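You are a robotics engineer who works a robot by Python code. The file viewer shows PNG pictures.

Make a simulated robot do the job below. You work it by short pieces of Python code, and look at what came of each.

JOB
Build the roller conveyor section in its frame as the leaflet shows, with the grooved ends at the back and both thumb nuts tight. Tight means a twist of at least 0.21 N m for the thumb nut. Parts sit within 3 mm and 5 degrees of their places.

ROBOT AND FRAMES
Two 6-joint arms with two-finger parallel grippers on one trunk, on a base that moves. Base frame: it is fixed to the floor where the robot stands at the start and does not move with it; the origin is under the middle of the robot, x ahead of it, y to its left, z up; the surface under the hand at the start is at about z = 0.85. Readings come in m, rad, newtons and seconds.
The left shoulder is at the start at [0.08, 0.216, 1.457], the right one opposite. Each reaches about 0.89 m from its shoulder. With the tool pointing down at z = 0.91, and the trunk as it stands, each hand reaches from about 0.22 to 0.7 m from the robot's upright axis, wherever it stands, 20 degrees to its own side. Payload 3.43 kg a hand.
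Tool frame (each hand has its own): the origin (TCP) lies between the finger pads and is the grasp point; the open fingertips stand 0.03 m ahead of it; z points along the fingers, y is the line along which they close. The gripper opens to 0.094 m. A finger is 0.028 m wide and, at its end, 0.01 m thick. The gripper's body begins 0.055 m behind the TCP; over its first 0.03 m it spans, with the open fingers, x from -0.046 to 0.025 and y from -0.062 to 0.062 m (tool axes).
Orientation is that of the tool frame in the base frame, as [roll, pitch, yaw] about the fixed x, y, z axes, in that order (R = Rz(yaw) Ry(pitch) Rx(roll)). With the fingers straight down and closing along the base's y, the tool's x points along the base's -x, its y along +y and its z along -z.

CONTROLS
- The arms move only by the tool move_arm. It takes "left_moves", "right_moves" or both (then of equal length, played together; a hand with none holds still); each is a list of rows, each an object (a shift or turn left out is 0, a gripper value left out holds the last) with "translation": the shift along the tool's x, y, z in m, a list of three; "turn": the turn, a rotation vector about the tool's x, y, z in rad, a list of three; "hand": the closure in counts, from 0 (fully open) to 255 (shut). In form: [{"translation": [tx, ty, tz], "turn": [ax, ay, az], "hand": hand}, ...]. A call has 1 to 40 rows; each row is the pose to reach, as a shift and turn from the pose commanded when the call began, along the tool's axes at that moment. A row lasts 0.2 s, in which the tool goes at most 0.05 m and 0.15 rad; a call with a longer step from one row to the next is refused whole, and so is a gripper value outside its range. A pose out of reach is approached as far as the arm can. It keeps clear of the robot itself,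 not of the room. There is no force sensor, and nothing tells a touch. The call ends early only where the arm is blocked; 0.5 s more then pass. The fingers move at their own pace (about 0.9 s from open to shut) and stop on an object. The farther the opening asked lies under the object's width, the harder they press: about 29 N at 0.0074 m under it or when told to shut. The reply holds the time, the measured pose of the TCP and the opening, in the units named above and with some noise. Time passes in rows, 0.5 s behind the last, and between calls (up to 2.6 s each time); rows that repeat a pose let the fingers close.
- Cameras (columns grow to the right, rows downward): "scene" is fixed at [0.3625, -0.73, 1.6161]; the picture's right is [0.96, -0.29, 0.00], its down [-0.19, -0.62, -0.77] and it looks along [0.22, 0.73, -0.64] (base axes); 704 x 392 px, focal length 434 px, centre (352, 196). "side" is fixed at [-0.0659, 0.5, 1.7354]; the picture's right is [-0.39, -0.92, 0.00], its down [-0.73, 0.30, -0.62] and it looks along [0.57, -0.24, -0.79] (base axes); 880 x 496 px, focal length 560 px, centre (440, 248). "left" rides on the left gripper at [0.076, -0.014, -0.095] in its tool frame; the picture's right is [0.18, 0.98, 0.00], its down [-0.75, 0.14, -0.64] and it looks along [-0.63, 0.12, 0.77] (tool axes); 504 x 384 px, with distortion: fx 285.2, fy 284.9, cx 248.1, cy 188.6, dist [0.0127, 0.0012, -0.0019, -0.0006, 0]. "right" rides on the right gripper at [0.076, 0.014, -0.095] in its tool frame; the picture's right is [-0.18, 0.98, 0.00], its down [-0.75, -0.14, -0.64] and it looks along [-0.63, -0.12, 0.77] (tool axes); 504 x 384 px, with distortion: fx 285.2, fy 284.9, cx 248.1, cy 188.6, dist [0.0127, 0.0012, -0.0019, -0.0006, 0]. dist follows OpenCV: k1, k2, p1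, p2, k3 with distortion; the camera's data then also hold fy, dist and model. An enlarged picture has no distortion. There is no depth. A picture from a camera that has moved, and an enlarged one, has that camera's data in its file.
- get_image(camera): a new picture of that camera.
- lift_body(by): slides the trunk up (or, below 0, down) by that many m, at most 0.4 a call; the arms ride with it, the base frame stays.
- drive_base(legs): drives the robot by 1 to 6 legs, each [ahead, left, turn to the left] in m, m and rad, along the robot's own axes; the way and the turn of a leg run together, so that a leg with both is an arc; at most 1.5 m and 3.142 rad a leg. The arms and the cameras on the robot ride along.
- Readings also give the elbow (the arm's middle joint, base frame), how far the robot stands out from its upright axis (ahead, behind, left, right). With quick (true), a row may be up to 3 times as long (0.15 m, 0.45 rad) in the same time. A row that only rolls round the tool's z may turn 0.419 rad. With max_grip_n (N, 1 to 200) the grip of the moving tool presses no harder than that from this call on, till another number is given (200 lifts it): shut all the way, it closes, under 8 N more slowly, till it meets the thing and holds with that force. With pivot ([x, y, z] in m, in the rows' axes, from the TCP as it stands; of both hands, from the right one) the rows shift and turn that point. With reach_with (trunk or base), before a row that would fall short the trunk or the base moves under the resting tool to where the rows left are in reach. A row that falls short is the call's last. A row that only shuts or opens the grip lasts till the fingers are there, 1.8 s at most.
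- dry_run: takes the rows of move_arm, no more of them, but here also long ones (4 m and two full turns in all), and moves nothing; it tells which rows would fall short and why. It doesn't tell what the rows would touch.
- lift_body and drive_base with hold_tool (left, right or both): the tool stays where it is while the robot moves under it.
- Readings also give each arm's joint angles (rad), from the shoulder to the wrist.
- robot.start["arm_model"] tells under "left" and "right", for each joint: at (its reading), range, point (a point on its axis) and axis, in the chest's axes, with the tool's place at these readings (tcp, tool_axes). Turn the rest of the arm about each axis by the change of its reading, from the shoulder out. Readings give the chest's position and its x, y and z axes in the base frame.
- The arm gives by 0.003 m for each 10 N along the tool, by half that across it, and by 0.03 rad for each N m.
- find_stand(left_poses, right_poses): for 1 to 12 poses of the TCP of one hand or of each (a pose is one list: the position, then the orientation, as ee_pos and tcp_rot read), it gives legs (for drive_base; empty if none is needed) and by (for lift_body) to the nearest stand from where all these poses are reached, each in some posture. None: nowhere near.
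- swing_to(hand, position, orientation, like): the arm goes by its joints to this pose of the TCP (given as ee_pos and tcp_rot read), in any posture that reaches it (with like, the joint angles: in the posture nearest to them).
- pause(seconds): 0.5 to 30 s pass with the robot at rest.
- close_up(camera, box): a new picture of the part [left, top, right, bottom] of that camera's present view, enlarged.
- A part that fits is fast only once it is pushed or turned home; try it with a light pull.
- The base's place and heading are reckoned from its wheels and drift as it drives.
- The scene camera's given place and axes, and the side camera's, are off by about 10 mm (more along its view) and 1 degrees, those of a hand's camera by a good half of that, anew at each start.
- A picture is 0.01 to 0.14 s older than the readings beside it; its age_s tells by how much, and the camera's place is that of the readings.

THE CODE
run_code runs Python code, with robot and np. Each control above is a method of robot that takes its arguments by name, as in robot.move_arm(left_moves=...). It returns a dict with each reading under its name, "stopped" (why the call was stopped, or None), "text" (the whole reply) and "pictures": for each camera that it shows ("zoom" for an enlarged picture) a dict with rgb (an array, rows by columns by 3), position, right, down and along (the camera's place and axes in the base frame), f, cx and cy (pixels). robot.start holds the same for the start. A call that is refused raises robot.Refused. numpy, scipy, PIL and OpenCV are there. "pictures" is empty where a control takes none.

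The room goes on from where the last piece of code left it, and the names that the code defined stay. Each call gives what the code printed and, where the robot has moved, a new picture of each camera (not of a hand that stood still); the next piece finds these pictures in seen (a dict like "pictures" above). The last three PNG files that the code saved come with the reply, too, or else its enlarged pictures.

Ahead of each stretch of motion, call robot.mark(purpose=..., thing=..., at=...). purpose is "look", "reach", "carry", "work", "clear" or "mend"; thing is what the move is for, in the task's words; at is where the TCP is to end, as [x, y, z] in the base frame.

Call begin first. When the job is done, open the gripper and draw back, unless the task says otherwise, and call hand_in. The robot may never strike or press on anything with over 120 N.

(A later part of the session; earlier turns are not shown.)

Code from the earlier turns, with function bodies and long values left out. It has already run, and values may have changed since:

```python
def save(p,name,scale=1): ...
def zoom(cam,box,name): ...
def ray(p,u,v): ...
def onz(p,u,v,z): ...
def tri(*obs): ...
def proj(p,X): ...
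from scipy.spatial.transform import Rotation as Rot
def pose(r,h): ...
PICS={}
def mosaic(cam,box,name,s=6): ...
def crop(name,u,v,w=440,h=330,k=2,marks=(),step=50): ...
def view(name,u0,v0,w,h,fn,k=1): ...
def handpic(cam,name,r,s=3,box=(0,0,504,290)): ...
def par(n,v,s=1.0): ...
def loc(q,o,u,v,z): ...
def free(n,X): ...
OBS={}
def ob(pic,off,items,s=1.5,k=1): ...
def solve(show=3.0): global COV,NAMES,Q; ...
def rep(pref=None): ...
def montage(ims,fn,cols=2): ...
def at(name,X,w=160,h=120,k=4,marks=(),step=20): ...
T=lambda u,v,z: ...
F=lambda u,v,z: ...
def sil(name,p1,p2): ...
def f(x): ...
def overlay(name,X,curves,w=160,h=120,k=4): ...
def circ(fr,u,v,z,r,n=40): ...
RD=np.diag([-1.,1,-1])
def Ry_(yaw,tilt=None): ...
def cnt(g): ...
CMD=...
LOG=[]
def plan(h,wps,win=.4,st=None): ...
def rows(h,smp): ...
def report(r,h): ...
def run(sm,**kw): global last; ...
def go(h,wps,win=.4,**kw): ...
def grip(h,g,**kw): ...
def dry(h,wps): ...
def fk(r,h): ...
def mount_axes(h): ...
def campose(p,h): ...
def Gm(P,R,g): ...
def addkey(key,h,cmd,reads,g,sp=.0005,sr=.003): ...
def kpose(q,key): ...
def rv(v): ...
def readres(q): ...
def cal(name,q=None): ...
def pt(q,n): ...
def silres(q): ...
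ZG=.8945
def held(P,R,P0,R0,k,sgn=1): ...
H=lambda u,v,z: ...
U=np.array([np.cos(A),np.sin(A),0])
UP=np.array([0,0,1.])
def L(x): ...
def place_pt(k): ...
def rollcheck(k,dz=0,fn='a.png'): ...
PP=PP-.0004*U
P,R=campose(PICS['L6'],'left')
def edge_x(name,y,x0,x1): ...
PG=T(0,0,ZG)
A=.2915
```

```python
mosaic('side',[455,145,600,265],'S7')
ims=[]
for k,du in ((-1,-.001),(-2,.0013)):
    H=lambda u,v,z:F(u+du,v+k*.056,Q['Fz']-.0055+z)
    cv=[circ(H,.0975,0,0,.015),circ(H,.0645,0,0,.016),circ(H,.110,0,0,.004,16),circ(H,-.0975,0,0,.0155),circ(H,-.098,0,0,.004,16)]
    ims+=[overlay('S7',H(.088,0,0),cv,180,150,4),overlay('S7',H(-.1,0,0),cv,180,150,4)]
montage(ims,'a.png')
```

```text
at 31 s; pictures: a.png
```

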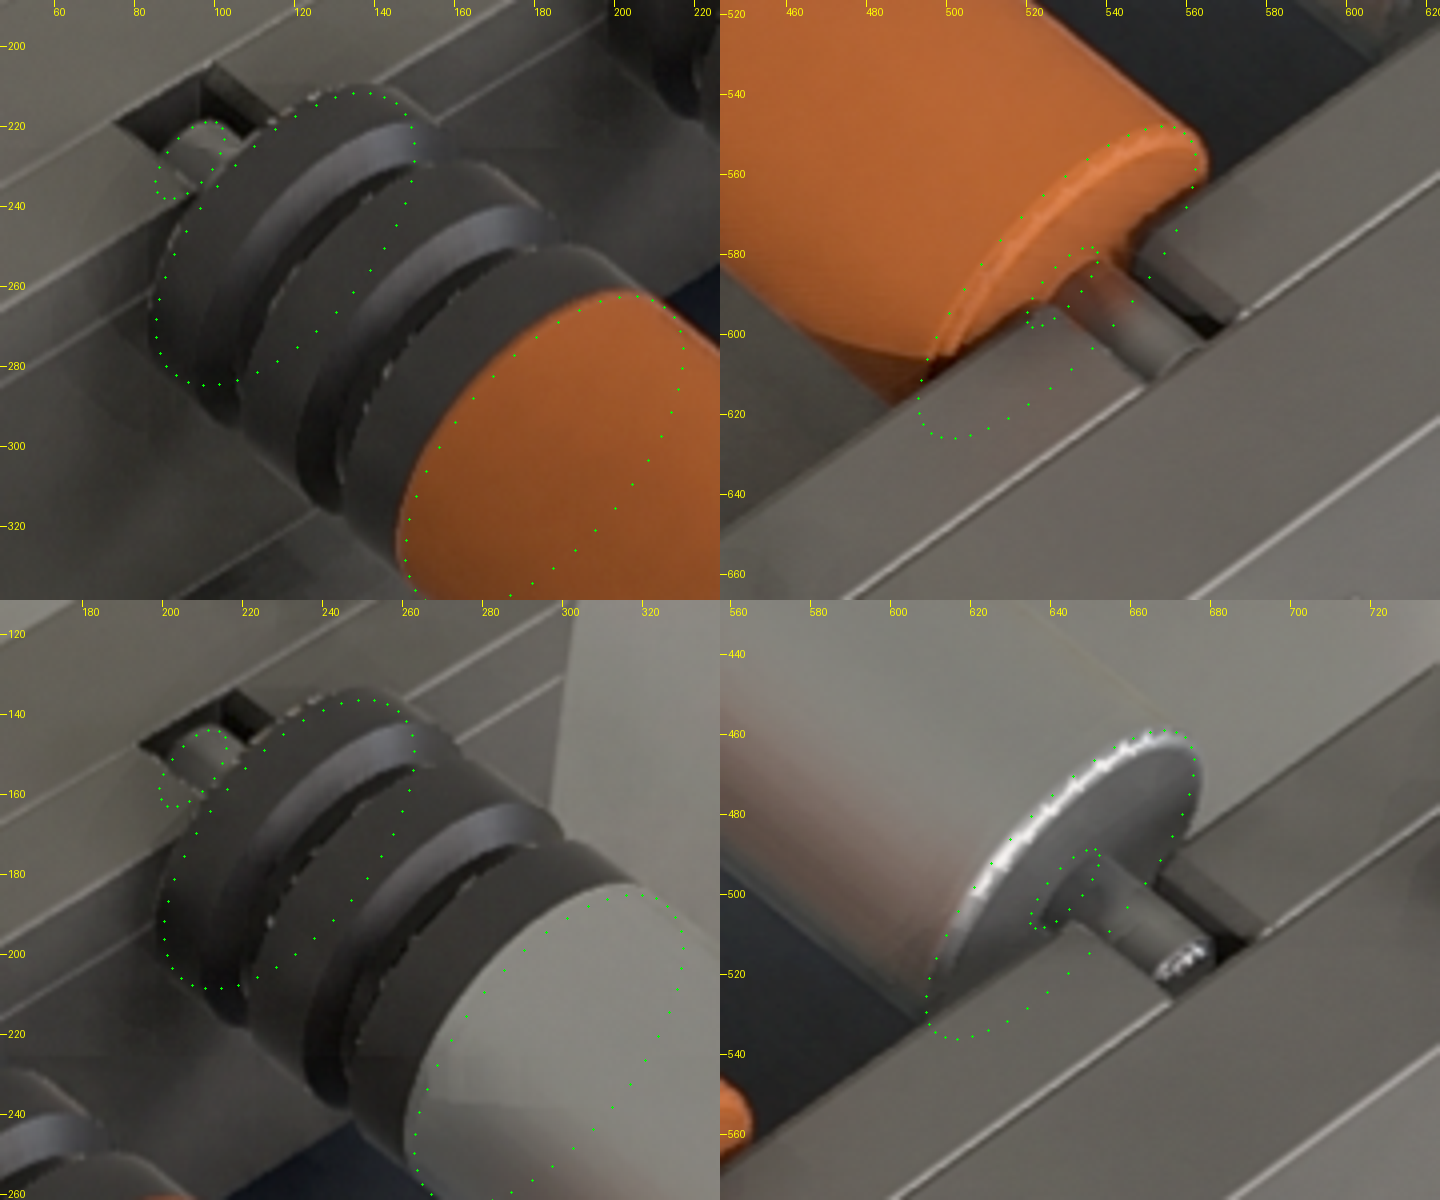

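```python
ZS=.9227
def place_pt(k,du): return F(du,k*.056-.0008,ZS)
def carry(ks,kf,flip):
    global PP
    PG=CMD['left']['P'].copy();PP=place_pt(kf,-.0002 if flip else .0007)
    grip('left',.02)
    robot.mark(purpose='carry',thing='grey roller',at=L(PP))
    y0=CMD['left']['yaw']
    w=[dict(P=PG+.025*UP,v=.1),dict(P=T(0,ks*.056-.003,.965))]
    if flip: w+=[dict(P=T(0,ks*.056-.025,.995),yaw=y0-.2),dict(P=F(0,kf*.056+.02,.995),yaw=A+.1)]
    else: w+=[dict(P=T(0,ks*.056-.04,.99)),dict(P=F(0,kf*.056+.025,.99))]
    w+=[dict(P=PP+.045*UP,yaw=A),dict(P=PP+.016*UP,v=.1),dict(P=PP,v=.03)]
    go('left',w)
    print(campose(robot.get_image(camera='left')['pictures']['left'],'left')[0]-CMD['left']['P'],fk(last,'left')[0]+[0,0,1.456]-CMD['left']['P'])
    rollcheck(kf,.0005)
carry(0,0,False)
```

```text
left t=31.7 P [0.4354 0.4718 0.8956] err mm [0.5 0.8 1.1] rot mrad [ 0.9 -5.  -3.9] gap 0.0315 j [0.625, 0.225, 0.0, 1.431, 0.002, -1.651, -0.337] stopped None
left t=35.5 P [0.5471 0.129  0.9237] err mm [-1.2  0.2  1. ] rot mrad [-1.3 -4.6 -3.9] gap 0.0315 j [-0.182, 0.337, 0.0, 1.36, -0.002, -1.693, 0.469] stopped None
[-0.0016 -0.      0.0015] [-0.001   0.0013  0.0021]
at 36 s; pictures: scene, left, side, a.png
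```

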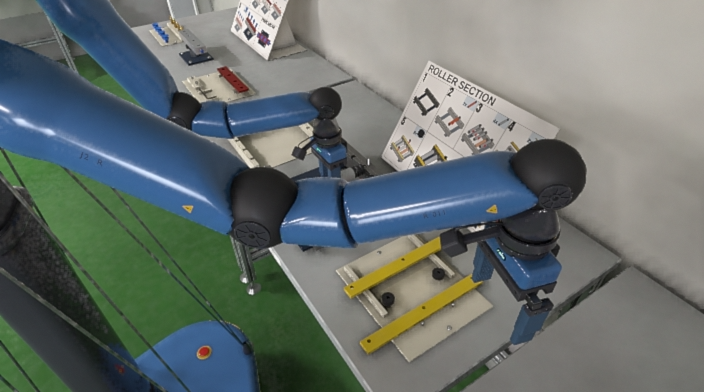

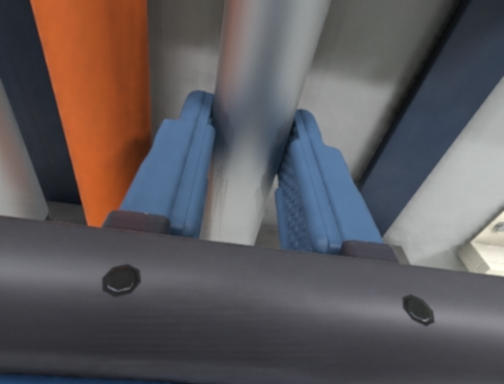

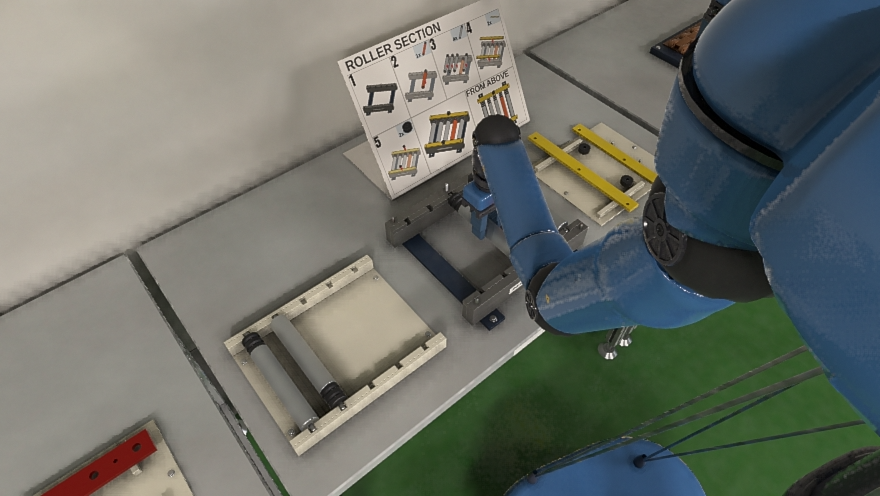

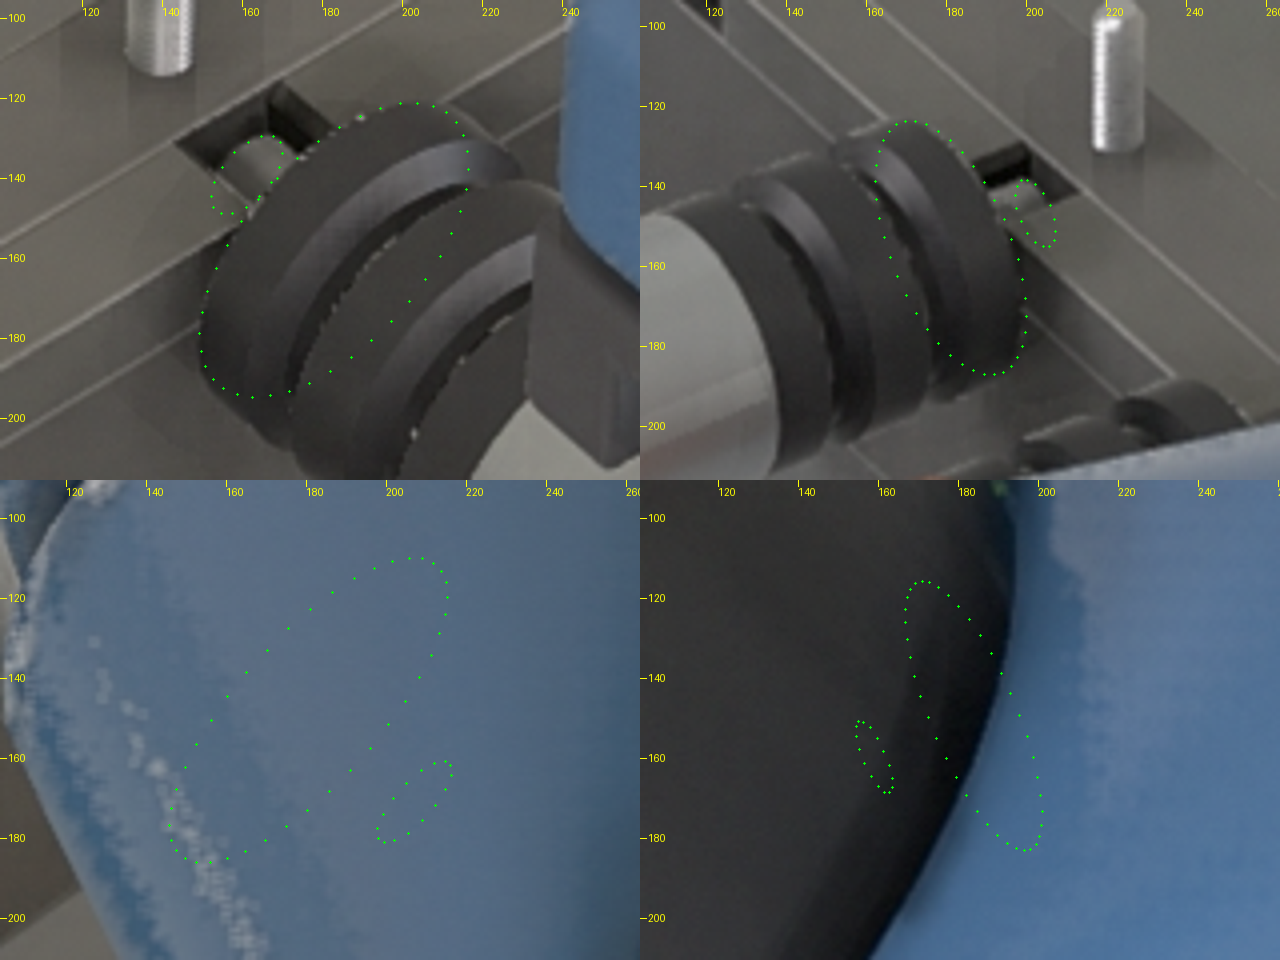

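```python
def fetch(kf,ks,flip):
    robot.mark(purpose='clear',thing='grey roller',at=L(PP+.06*UP))
    grip('left',.044)
    PG=T(0,ks*.056,ZG);y=A+np.pi*flip
    robot.mark(purpose='reach',thing='grey roller',at=L(PG))
    go('left',[dict(P=PP+.04*UP,v=.15),dict(P=F(0,kf*.056+.02,.985),yaw=A+.15*flip),dict(P=T(0,ks*.056-.025,.985),yaw=y-.2*flip,g=.046),dict(P=PG+.045*UP,yaw=y),dict(P=PG,v=.12)])
fetch(0,1,True)
rollcheck(0,.0005,'b.png')
carry(1,1,True)
```

```text
left t=36.3 P [0.548  0.1303 0.9224] err mm [-0.3  1.5 -0.3] rot mrad [ 0.6 -4.  -3.9] gap 0.0443 j [-0.183, 0.337, 0.0, 1.356, -0.002, -1.688, 0.469] stopped None
left t=42.2 P [0.4162 0.5259 0.8948] err mm [-2.6  1.2  0.3] rot mrad [ 0.  -2.1 -3.5] gap 0.0454 j [0.745, 0.288, 0.0, 1.34, 0.002, -1.627, 2.686] stopped None
left t=43.2 P [0.4172 0.5259 0.8948] err mm [-1.6  1.2  0.3] rot mrad [ 0.  -2.1 -1.5] gap 0.0314 j [0.745, 0.288, 0.0, 1.337, 0.002, -1.625, 2.686] stopped None
left t=49.7 P [0.5318 0.1828 0.9237] err mm [0.4 0.6 1. ] rot mrad [ 1.8 -0.5  2.1] gap 0.0314 j [-0.073, 0.272, 0.0, 1.45, -0.002, -1.724, 0.365] stopped None
[0.0007 0.0008 0.0001] [-0.0006  0.001   0.0007]
at 50 s; pictures: scene, left, side, b.png, a.png
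```

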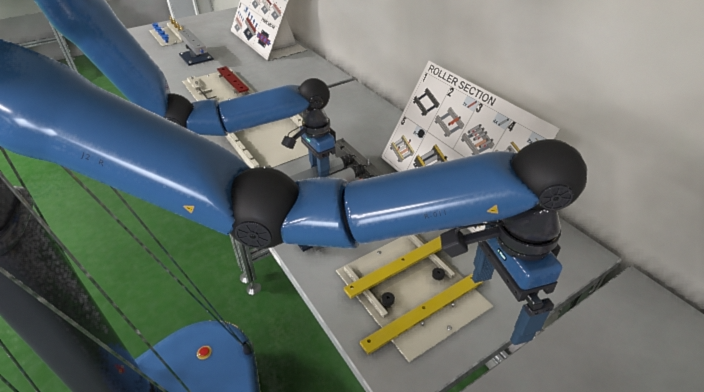

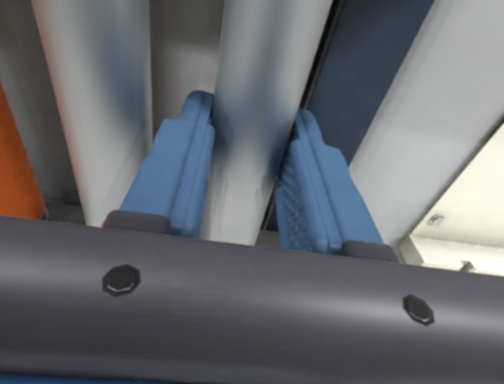

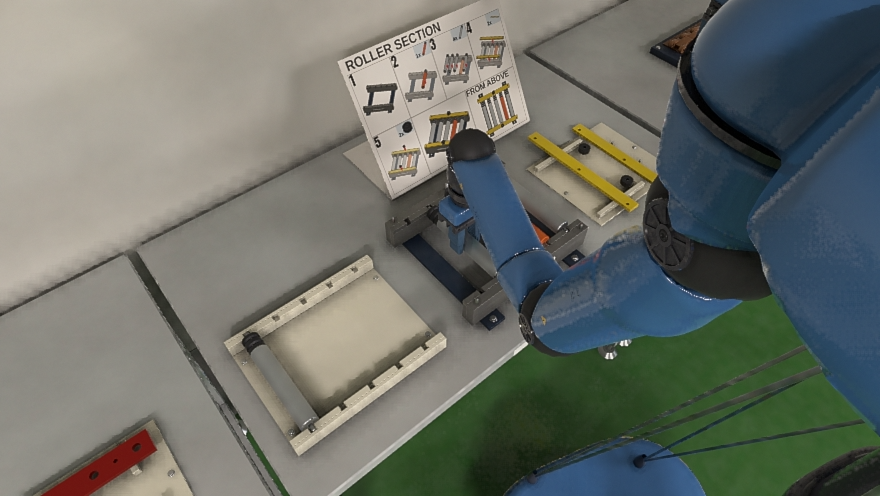

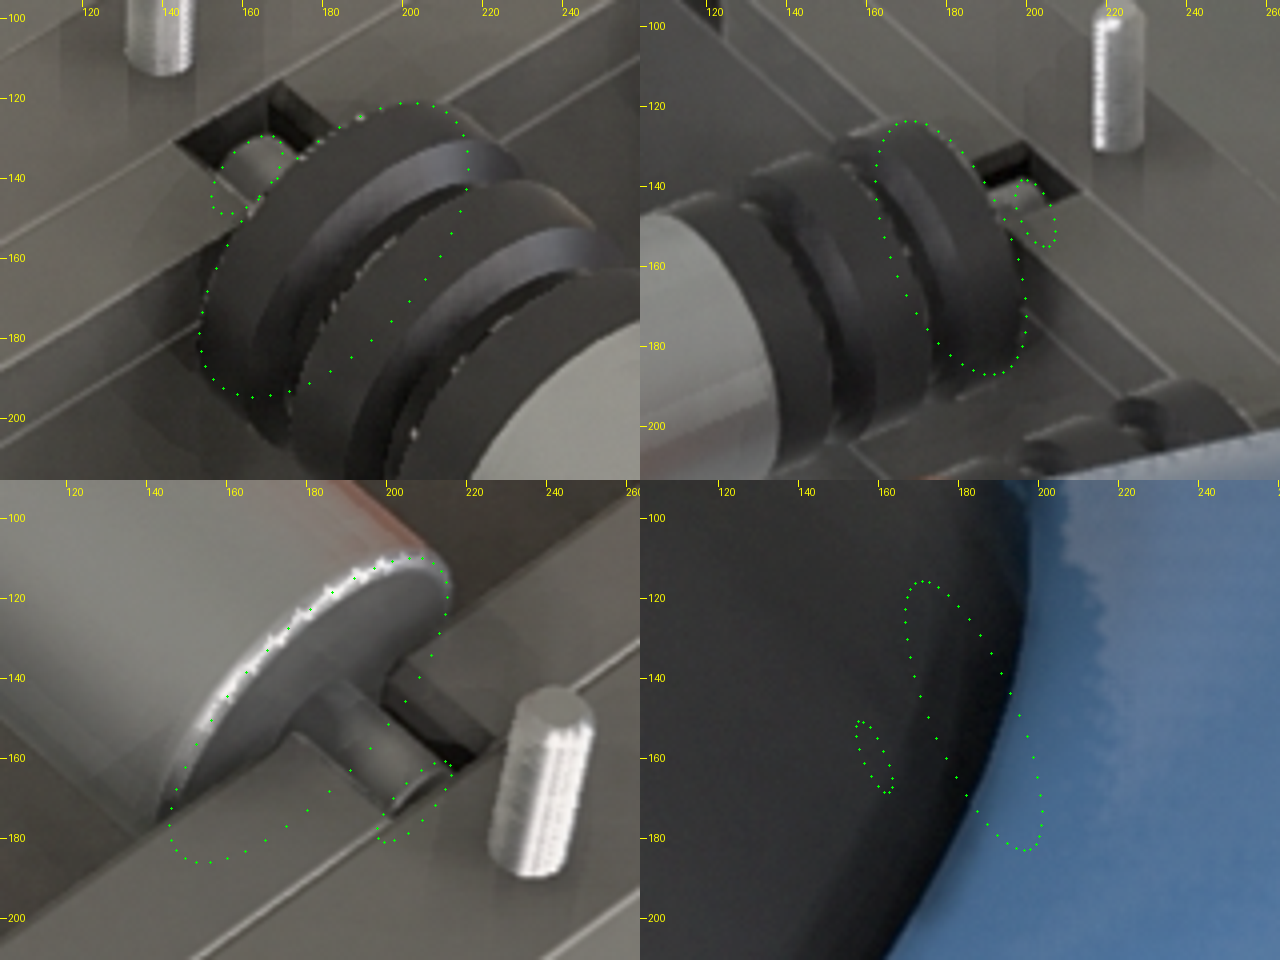

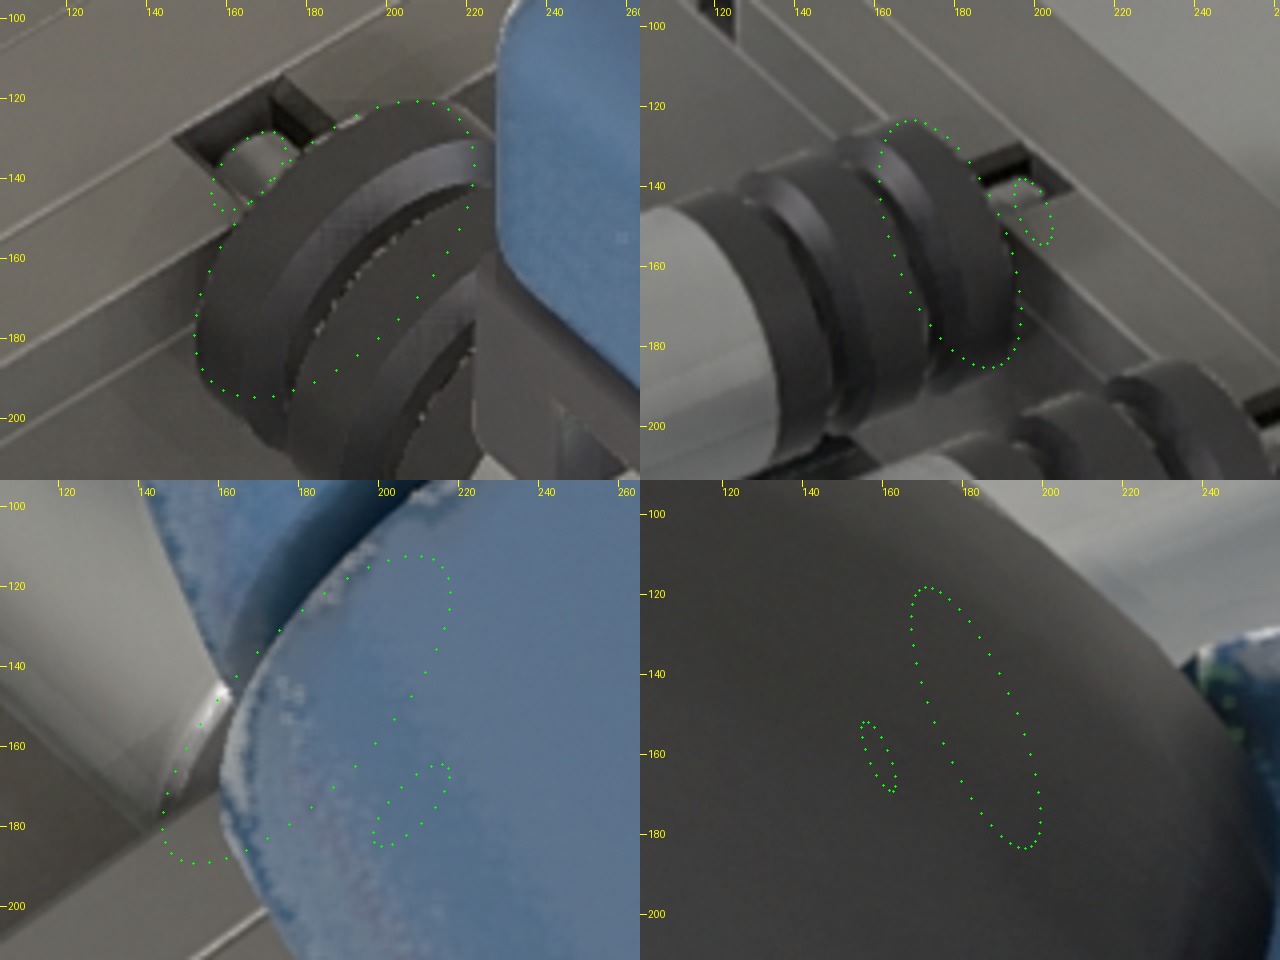

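```python
fetch(1,2,False)
carry(2,2,False)
```

```text
left t=50.4 P [0.5322 0.1827 0.9235] err mm [0.8 0.5 0.8] rot mrad [ 1.8 -0.5  2.1] gap 0.0442 j [-0.072, 0.274, 0.0, 1.449, -0.002, -1.723, 0.365] stopped None
left t=54.1 P [0.4018 0.5776 0.8949] err mm [-0.8 -0.7  0.4] rot mrad [ 1.2  1.4 -2.9] gap 0.0464 j [0.846, 0.377, 0.0, 1.206, 0.0, -1.585, -0.555] stopped None
left t=54.8 P [0.4019 0.5792 0.8958] err mm [-0.7  0.9  1.3] rot mrad [ 1.2  1.4 -2.9] gap 0.0311 j [0.845, 0.375, 0.0, 1.211, 0.0, -1.588, -0.555] stopped None
left t=58.3 P [0.5184 0.2366 0.9346] err mm [ 2.3  0.5 11.9] rot mrad [  1.9 -11.9   3.1] gap 0.0311 j [0.049, 0.232, 0.0, 1.536, -0.002, -1.758, 0.243] stopped None
[0.0023 0.0008 0.0114] [0.0032 0.0016 0.0104]
at 58 s; pictures: scene, left, side, a.png
```

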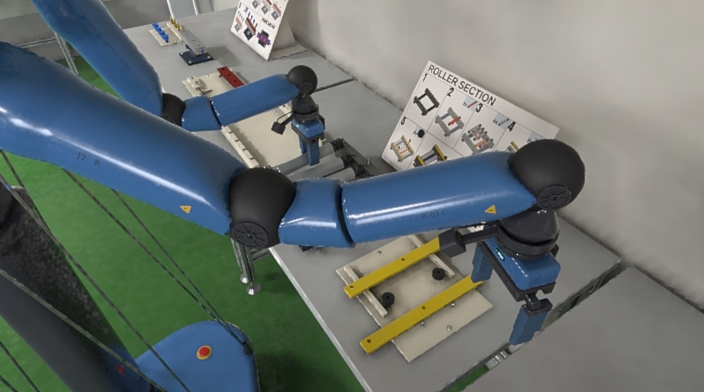

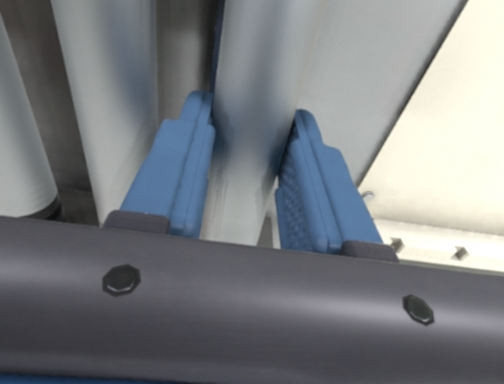

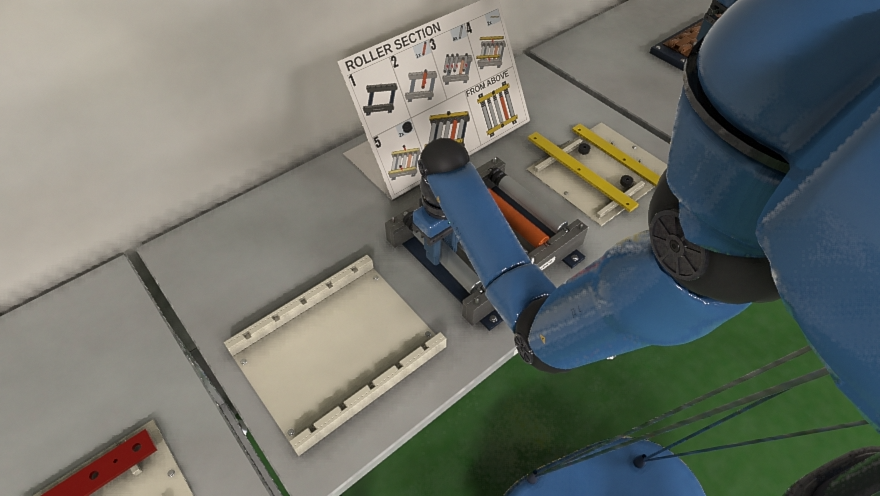

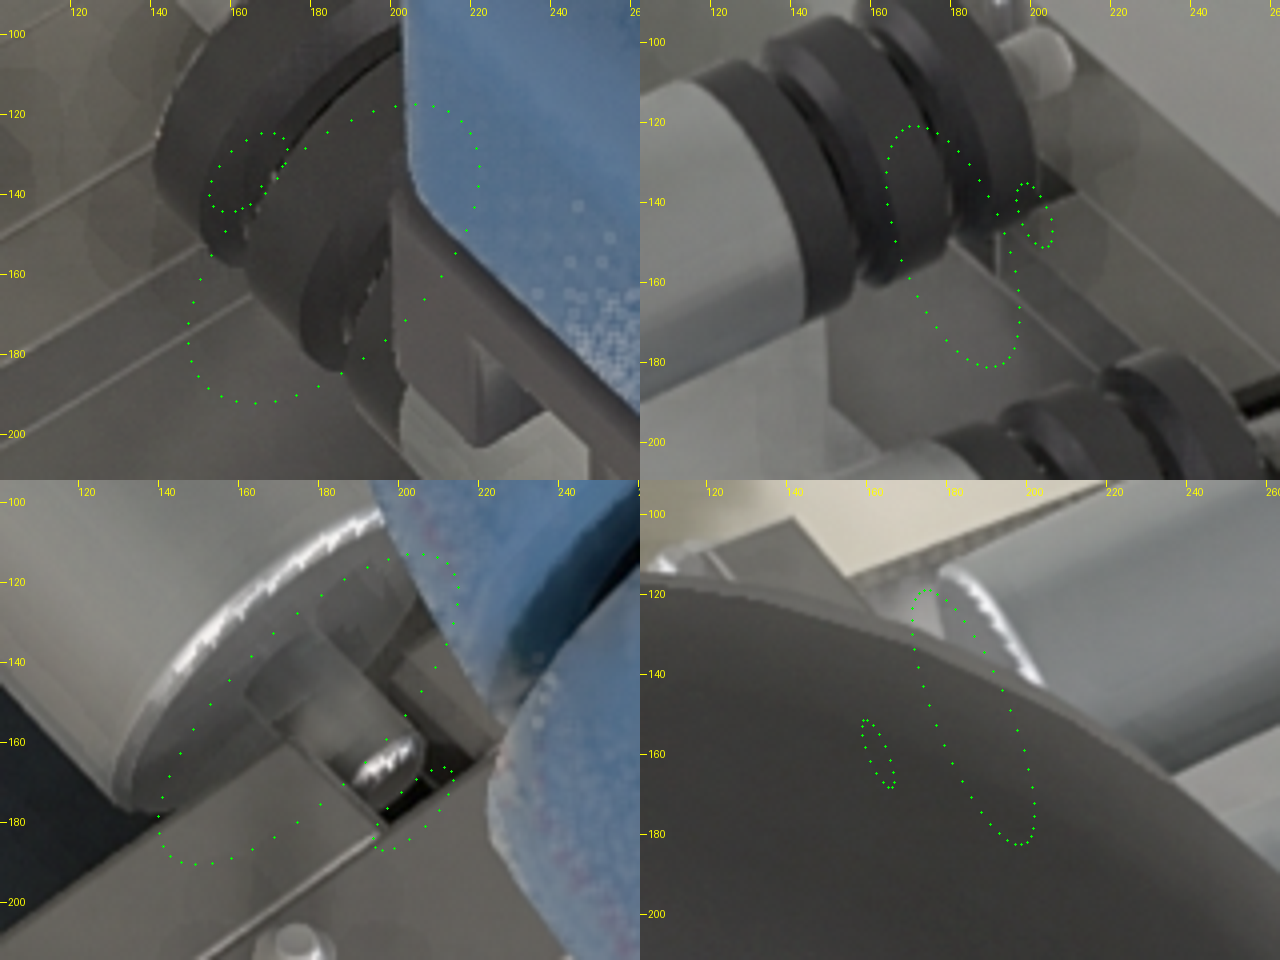

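```python
mosaic('side',[380,190,520,320],'S8');mosaic('scene',[270,125,370,195],'C8');handpic('left','L8',last)
print(last['chest position'],last['chest axes'],last['robot x, y, heading'],last['right_ee_pos'])
def Hf(u0,v0,z0,th):
    return lambda u,v,z:F(u0+u*np.cos(th)-z*np.sin(th),v0+v+.112,Q['Fz']-.0055+z0+u*np.sin(th)+z*np.cos(th))
H=Hf(.004,0,.011,.095)
cv=[circ(H,.0985,0,0,.015),circ(H,.110,0,0,.004,16),circ(H,-.0985,0,0,.015),circ(H,-.110,0,0,.004,16),circ(H,.0645,0,0,.016)]
montage([overlay(n,H(s*.098,0,0),cv,160,130,4) for s in(1,-1) for n in('S8','C8')],'a.png')
view('C8',0,0,600,420,'b.png',2)
```

```text
[-0.0021, 0.0001, 1.4565] [[1.0, 0.0002, 0.002], [-0.0002, 1.0, 0.0005], [-0.002, -0.0005, 1.0]] [-0.002, 0.0011, 0.001] [0.6555, -0.4403, 1.1208]
at 58 s; pictures: a.png, b.png
```

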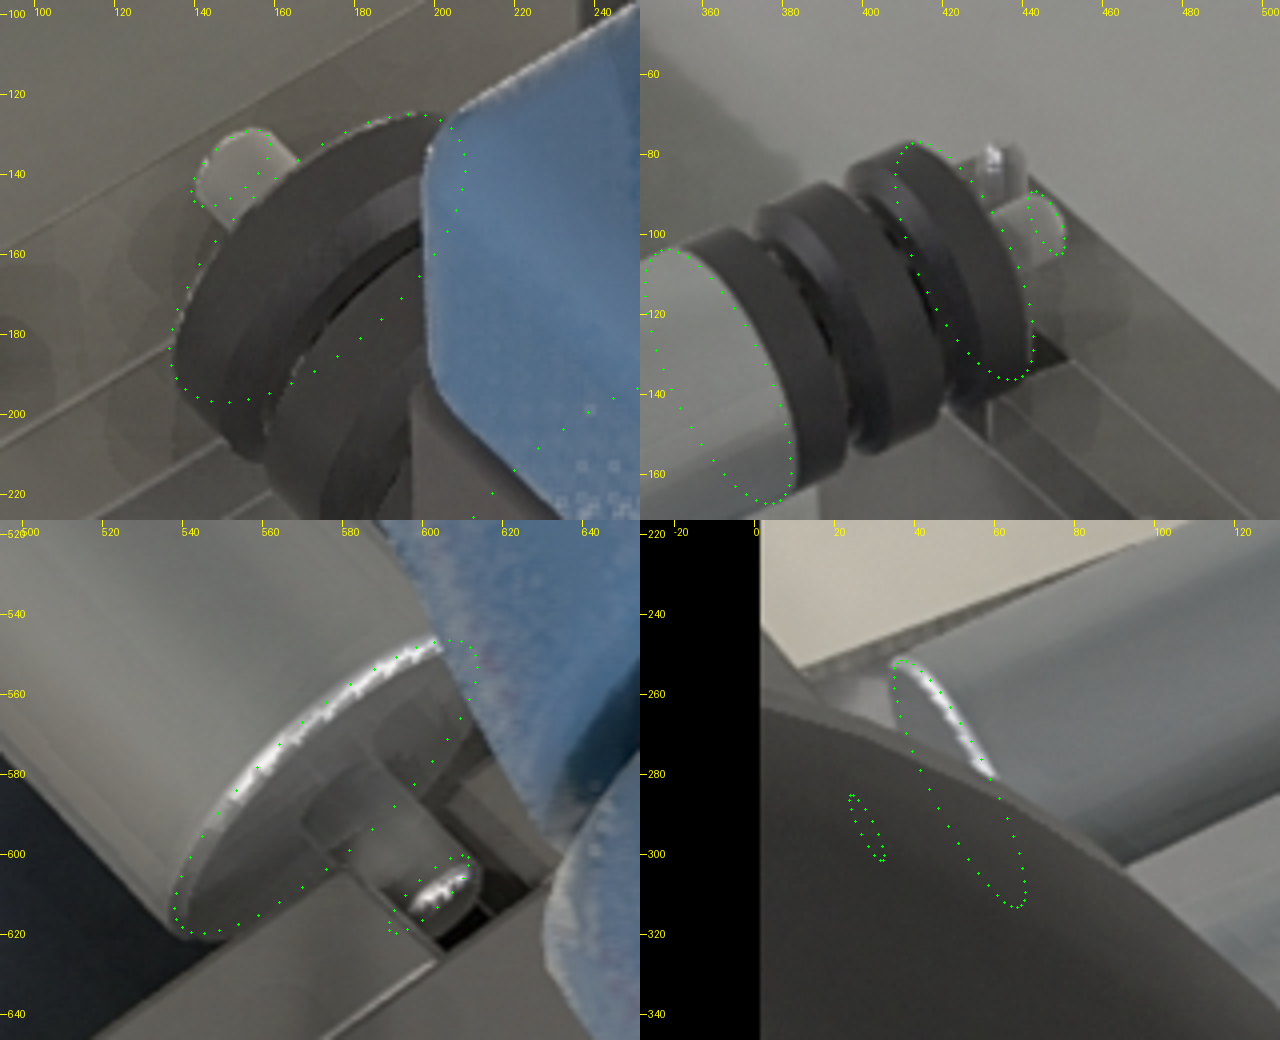

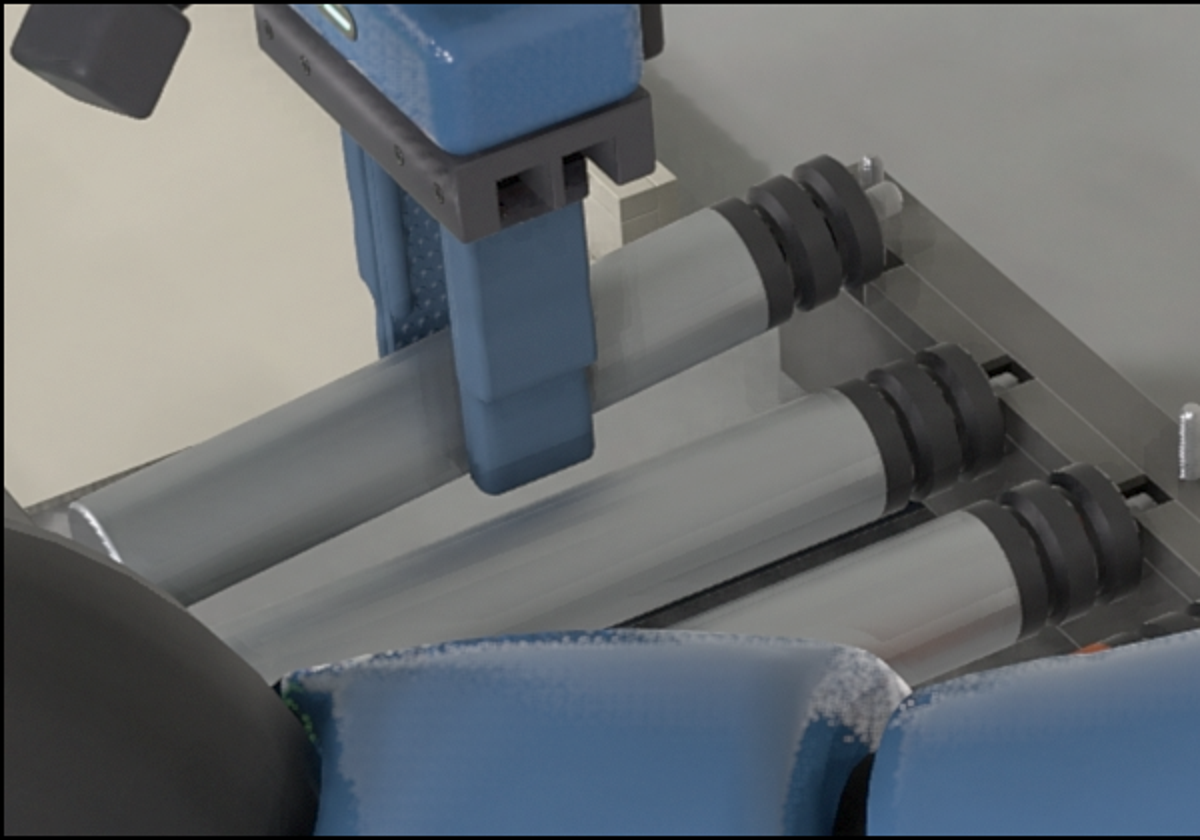

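```python
robot.mark(purpose='mend',thing='grey roller',at=L(PP))
PM=F(-.0008,.112-.0008,ZS+.0145)
go('left',[dict(P=PM,v=.03)])
mosaic('side',[380,190,520,320],'S8');mosaic('scene',[270,125,370,195],'C8')
H=Hf(-.0002,0,.014,.083)
cv=[circ(H,.0985,0,0,.015),circ(H,.110,0,0,.004,16),circ(H,-.0985,0,0,.015),circ(H,-.110,0,0,.004,16),circ(H,.0645,0,0,.016)]
montage([overlay(n,H(s*.098,0,0),cv,160,130,4) for s in(1,-1) for n in('S8','C8')],'a.png')
print(last['chest position'],last['chest axes'])
```

```text
left t=59.8 P [0.5149 0.2358 0.9383] err mm [0.2 0.1 1.1] rot mrad [-0.6 -0.2 -2.9] gap 0.0311 j [0.049, 0.223, 0.0, 1.566, 0.0, -1.789, 0.241] stopped None
[0.0003, 0.0003, 1.4567] [[1.0, 0.0, -0.0005], [0.0, 1.0, 0.0], [0.0005, 0.0, 1.0]]
at 60 s; pictures: scene, left, side, a.png
```

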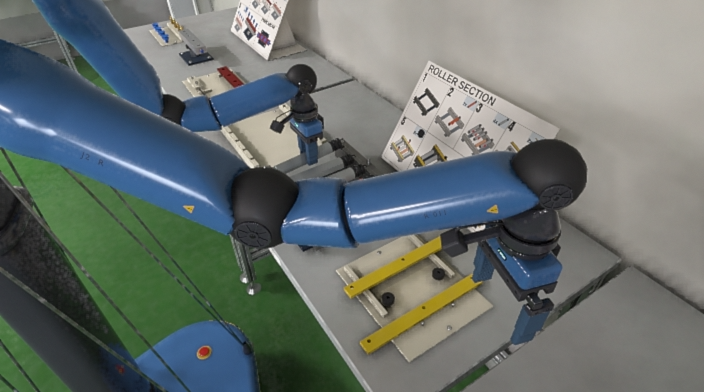

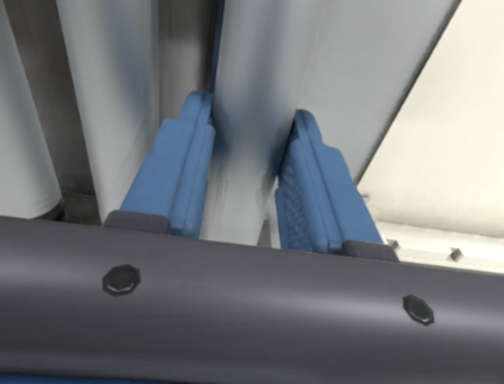

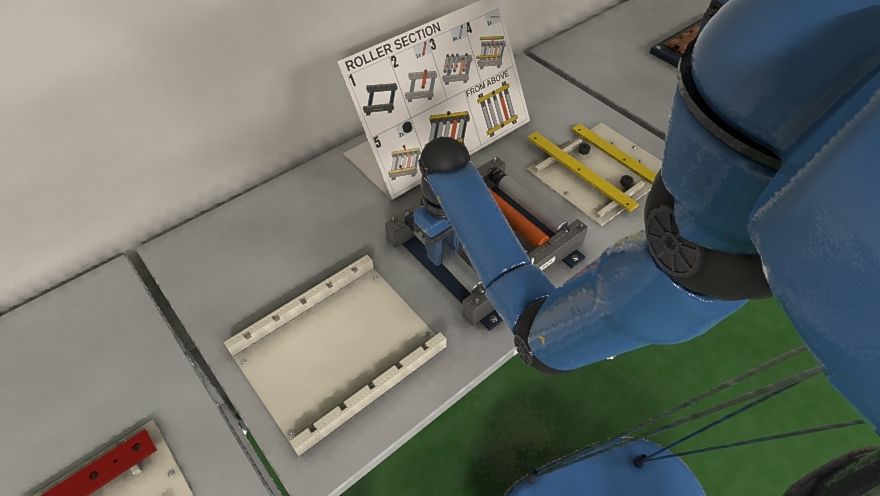

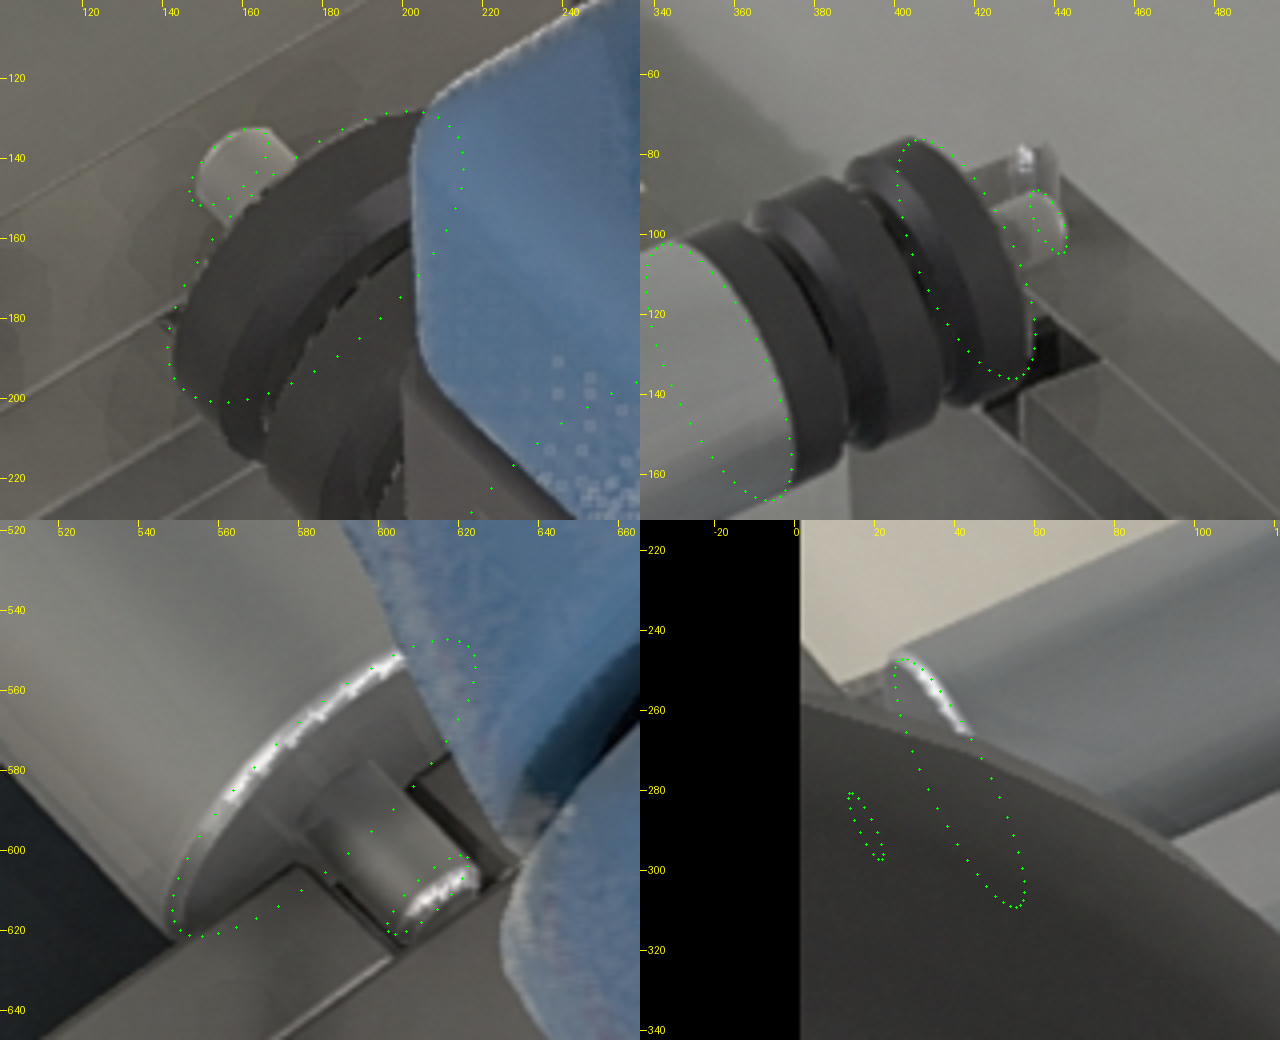

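```python
for h in CMD: CMD[h].setdefault('pitch',0.);CMD[h].setdefault('roll',0.)
def Rc(yaw,pitch=0.,roll=0.): return Rot.from_euler('xyz',[roll,pitch,yaw]).as_matrix()@RD
def vec(c): return np.r_[c['P'],c['yaw'],c['g'],c['pitch'],c['roll']]
def plan(h,wps,win=.4,st=None):
    c=st or CMD[h];S=[vec(c)];Tt=[0.]
    for w in wps:
        p=S[-1];s=np.r_[w.get('P',p[:3]),w.get('yaw',p[3]),w.get('g',p[4]),w.get('pitch',p[5]),w.get('roll',p[6])]
        dt=max(np.linalg.norm(s[:3]-p[:3])/w.get('v',.22),np.linalg.norm((s-p)[[3,5,6]])/w.get('w',.72),w.get('t',.01))
        S.append(s);Tt.append(Tt[-1]+dt)
    S=np.array(S);Tt=np.array(Tt);n=int(np.ceil((Tt[-1]+win)/.2-1e-6))
    Tt=Tt*(n*.2-win)/Tt[-1]
    return np.array([[np.interp(np.linspace(i*.2-win,i*.2,21),Tt,S[:,j]).mean() for j in range(7)] for i in range(1,n+1)])
def rows(h,smp):
    c=CMD[h];R0=Rc(c['yaw'],c['pitch'],c['roll']);o=[];prev=np.zeros(3)
    for s in smp:
        r_=Rot.from_matrix(R0.T@Rc(s[3],s[5],s[6])).as_rotvec();n=np.linalg.norm(r_)
        if n>1e-6: r_=min([r_,r_-2*np.pi*r_/n,r_+2*np.pi*r_/n],key=lambda a:np.linalg.norm(a-prev))
        elif np.linalg.norm(prev)>3: r_=2*np.pi*prev/np.linalg.norm(prev)
        prev=r_;o.append(dict(translation=L(R0.T@(s[:3]-c['P'])),turn=L(r_),hand=cnt(s[4])))
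    return o
def report(r,h):
    P,R=pose(r,h);c=CMD[h];e=Rot.from_matrix(R@Rc(c['yaw'],c['pitch'],c['roll']).T).as_rotvec()
    print(h,'t=%.1f'%r['time_s'],'P',P,'err mm',((P-c['P'])*1000).round(1),'rot mrad',(e*1000).round(1),'gap',r[h+'_finger_gap'],'j',r[h+'_joint angles'],'chest',r['chest position'],'stopped',r['stopped'])
def run(sm,**kw):
    global last
    n=max(len(s) for s in sm.values())
    sm={h:np.vstack([s]+[s[-1:]]*(n-len(s))) for h,s in sm.items()}
    r=robot.move_arm(**{h+'_moves':rows(h,s) for h,s in sm.items()},**kw);last=r
    for h,s in sm.items():
        CMD[h]=dict(P=s[-1,:3].copy(),yaw=float(s[-1,3]),g=float(s[-1,4]),pitch=float(s[-1,5]),roll=float(s[-1,6]));report(r,h)
        LOG.append((h,dict(CMD[h]),{k:v for k,v in r.items() if k!='pictures'}))
    if r['stopped']: raise RuntimeError(r['text'])
    return r
def grip(h,g,**kw):
    s=vec(CMD[h]);s[4]=g;return run({h:np.array([s])},**kw)
def dry(h,wps):
    s=np.array([np.r_[w['P'],w['yaw'],.05,w.get('pitch',0),w.get('roll',0)] for w in wps]);return robot.dry_run(**{h+'_moves':rows(h,s)})['text']
PP=F(-.0008+.0004+.0016,.112-.0008,ZS+.0004)
go('left',[dict(P=PP,pitch=.083,t=.9)])
rollcheck(2,.0005)
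```

```text
left t=61.5 P [0.5166 0.2365 0.9243] err mm [-0.   0.3  1.2] rot mrad [-0.   2.1 -3. ] gap 0.0311 j [0.058, 0.274, 0.0, 1.447, 0.021, -1.803, 0.237] chest [0.0004, 0.0005, 1.4567] stopped None
at 62 s; pictures: scene, left, side, a.png
```

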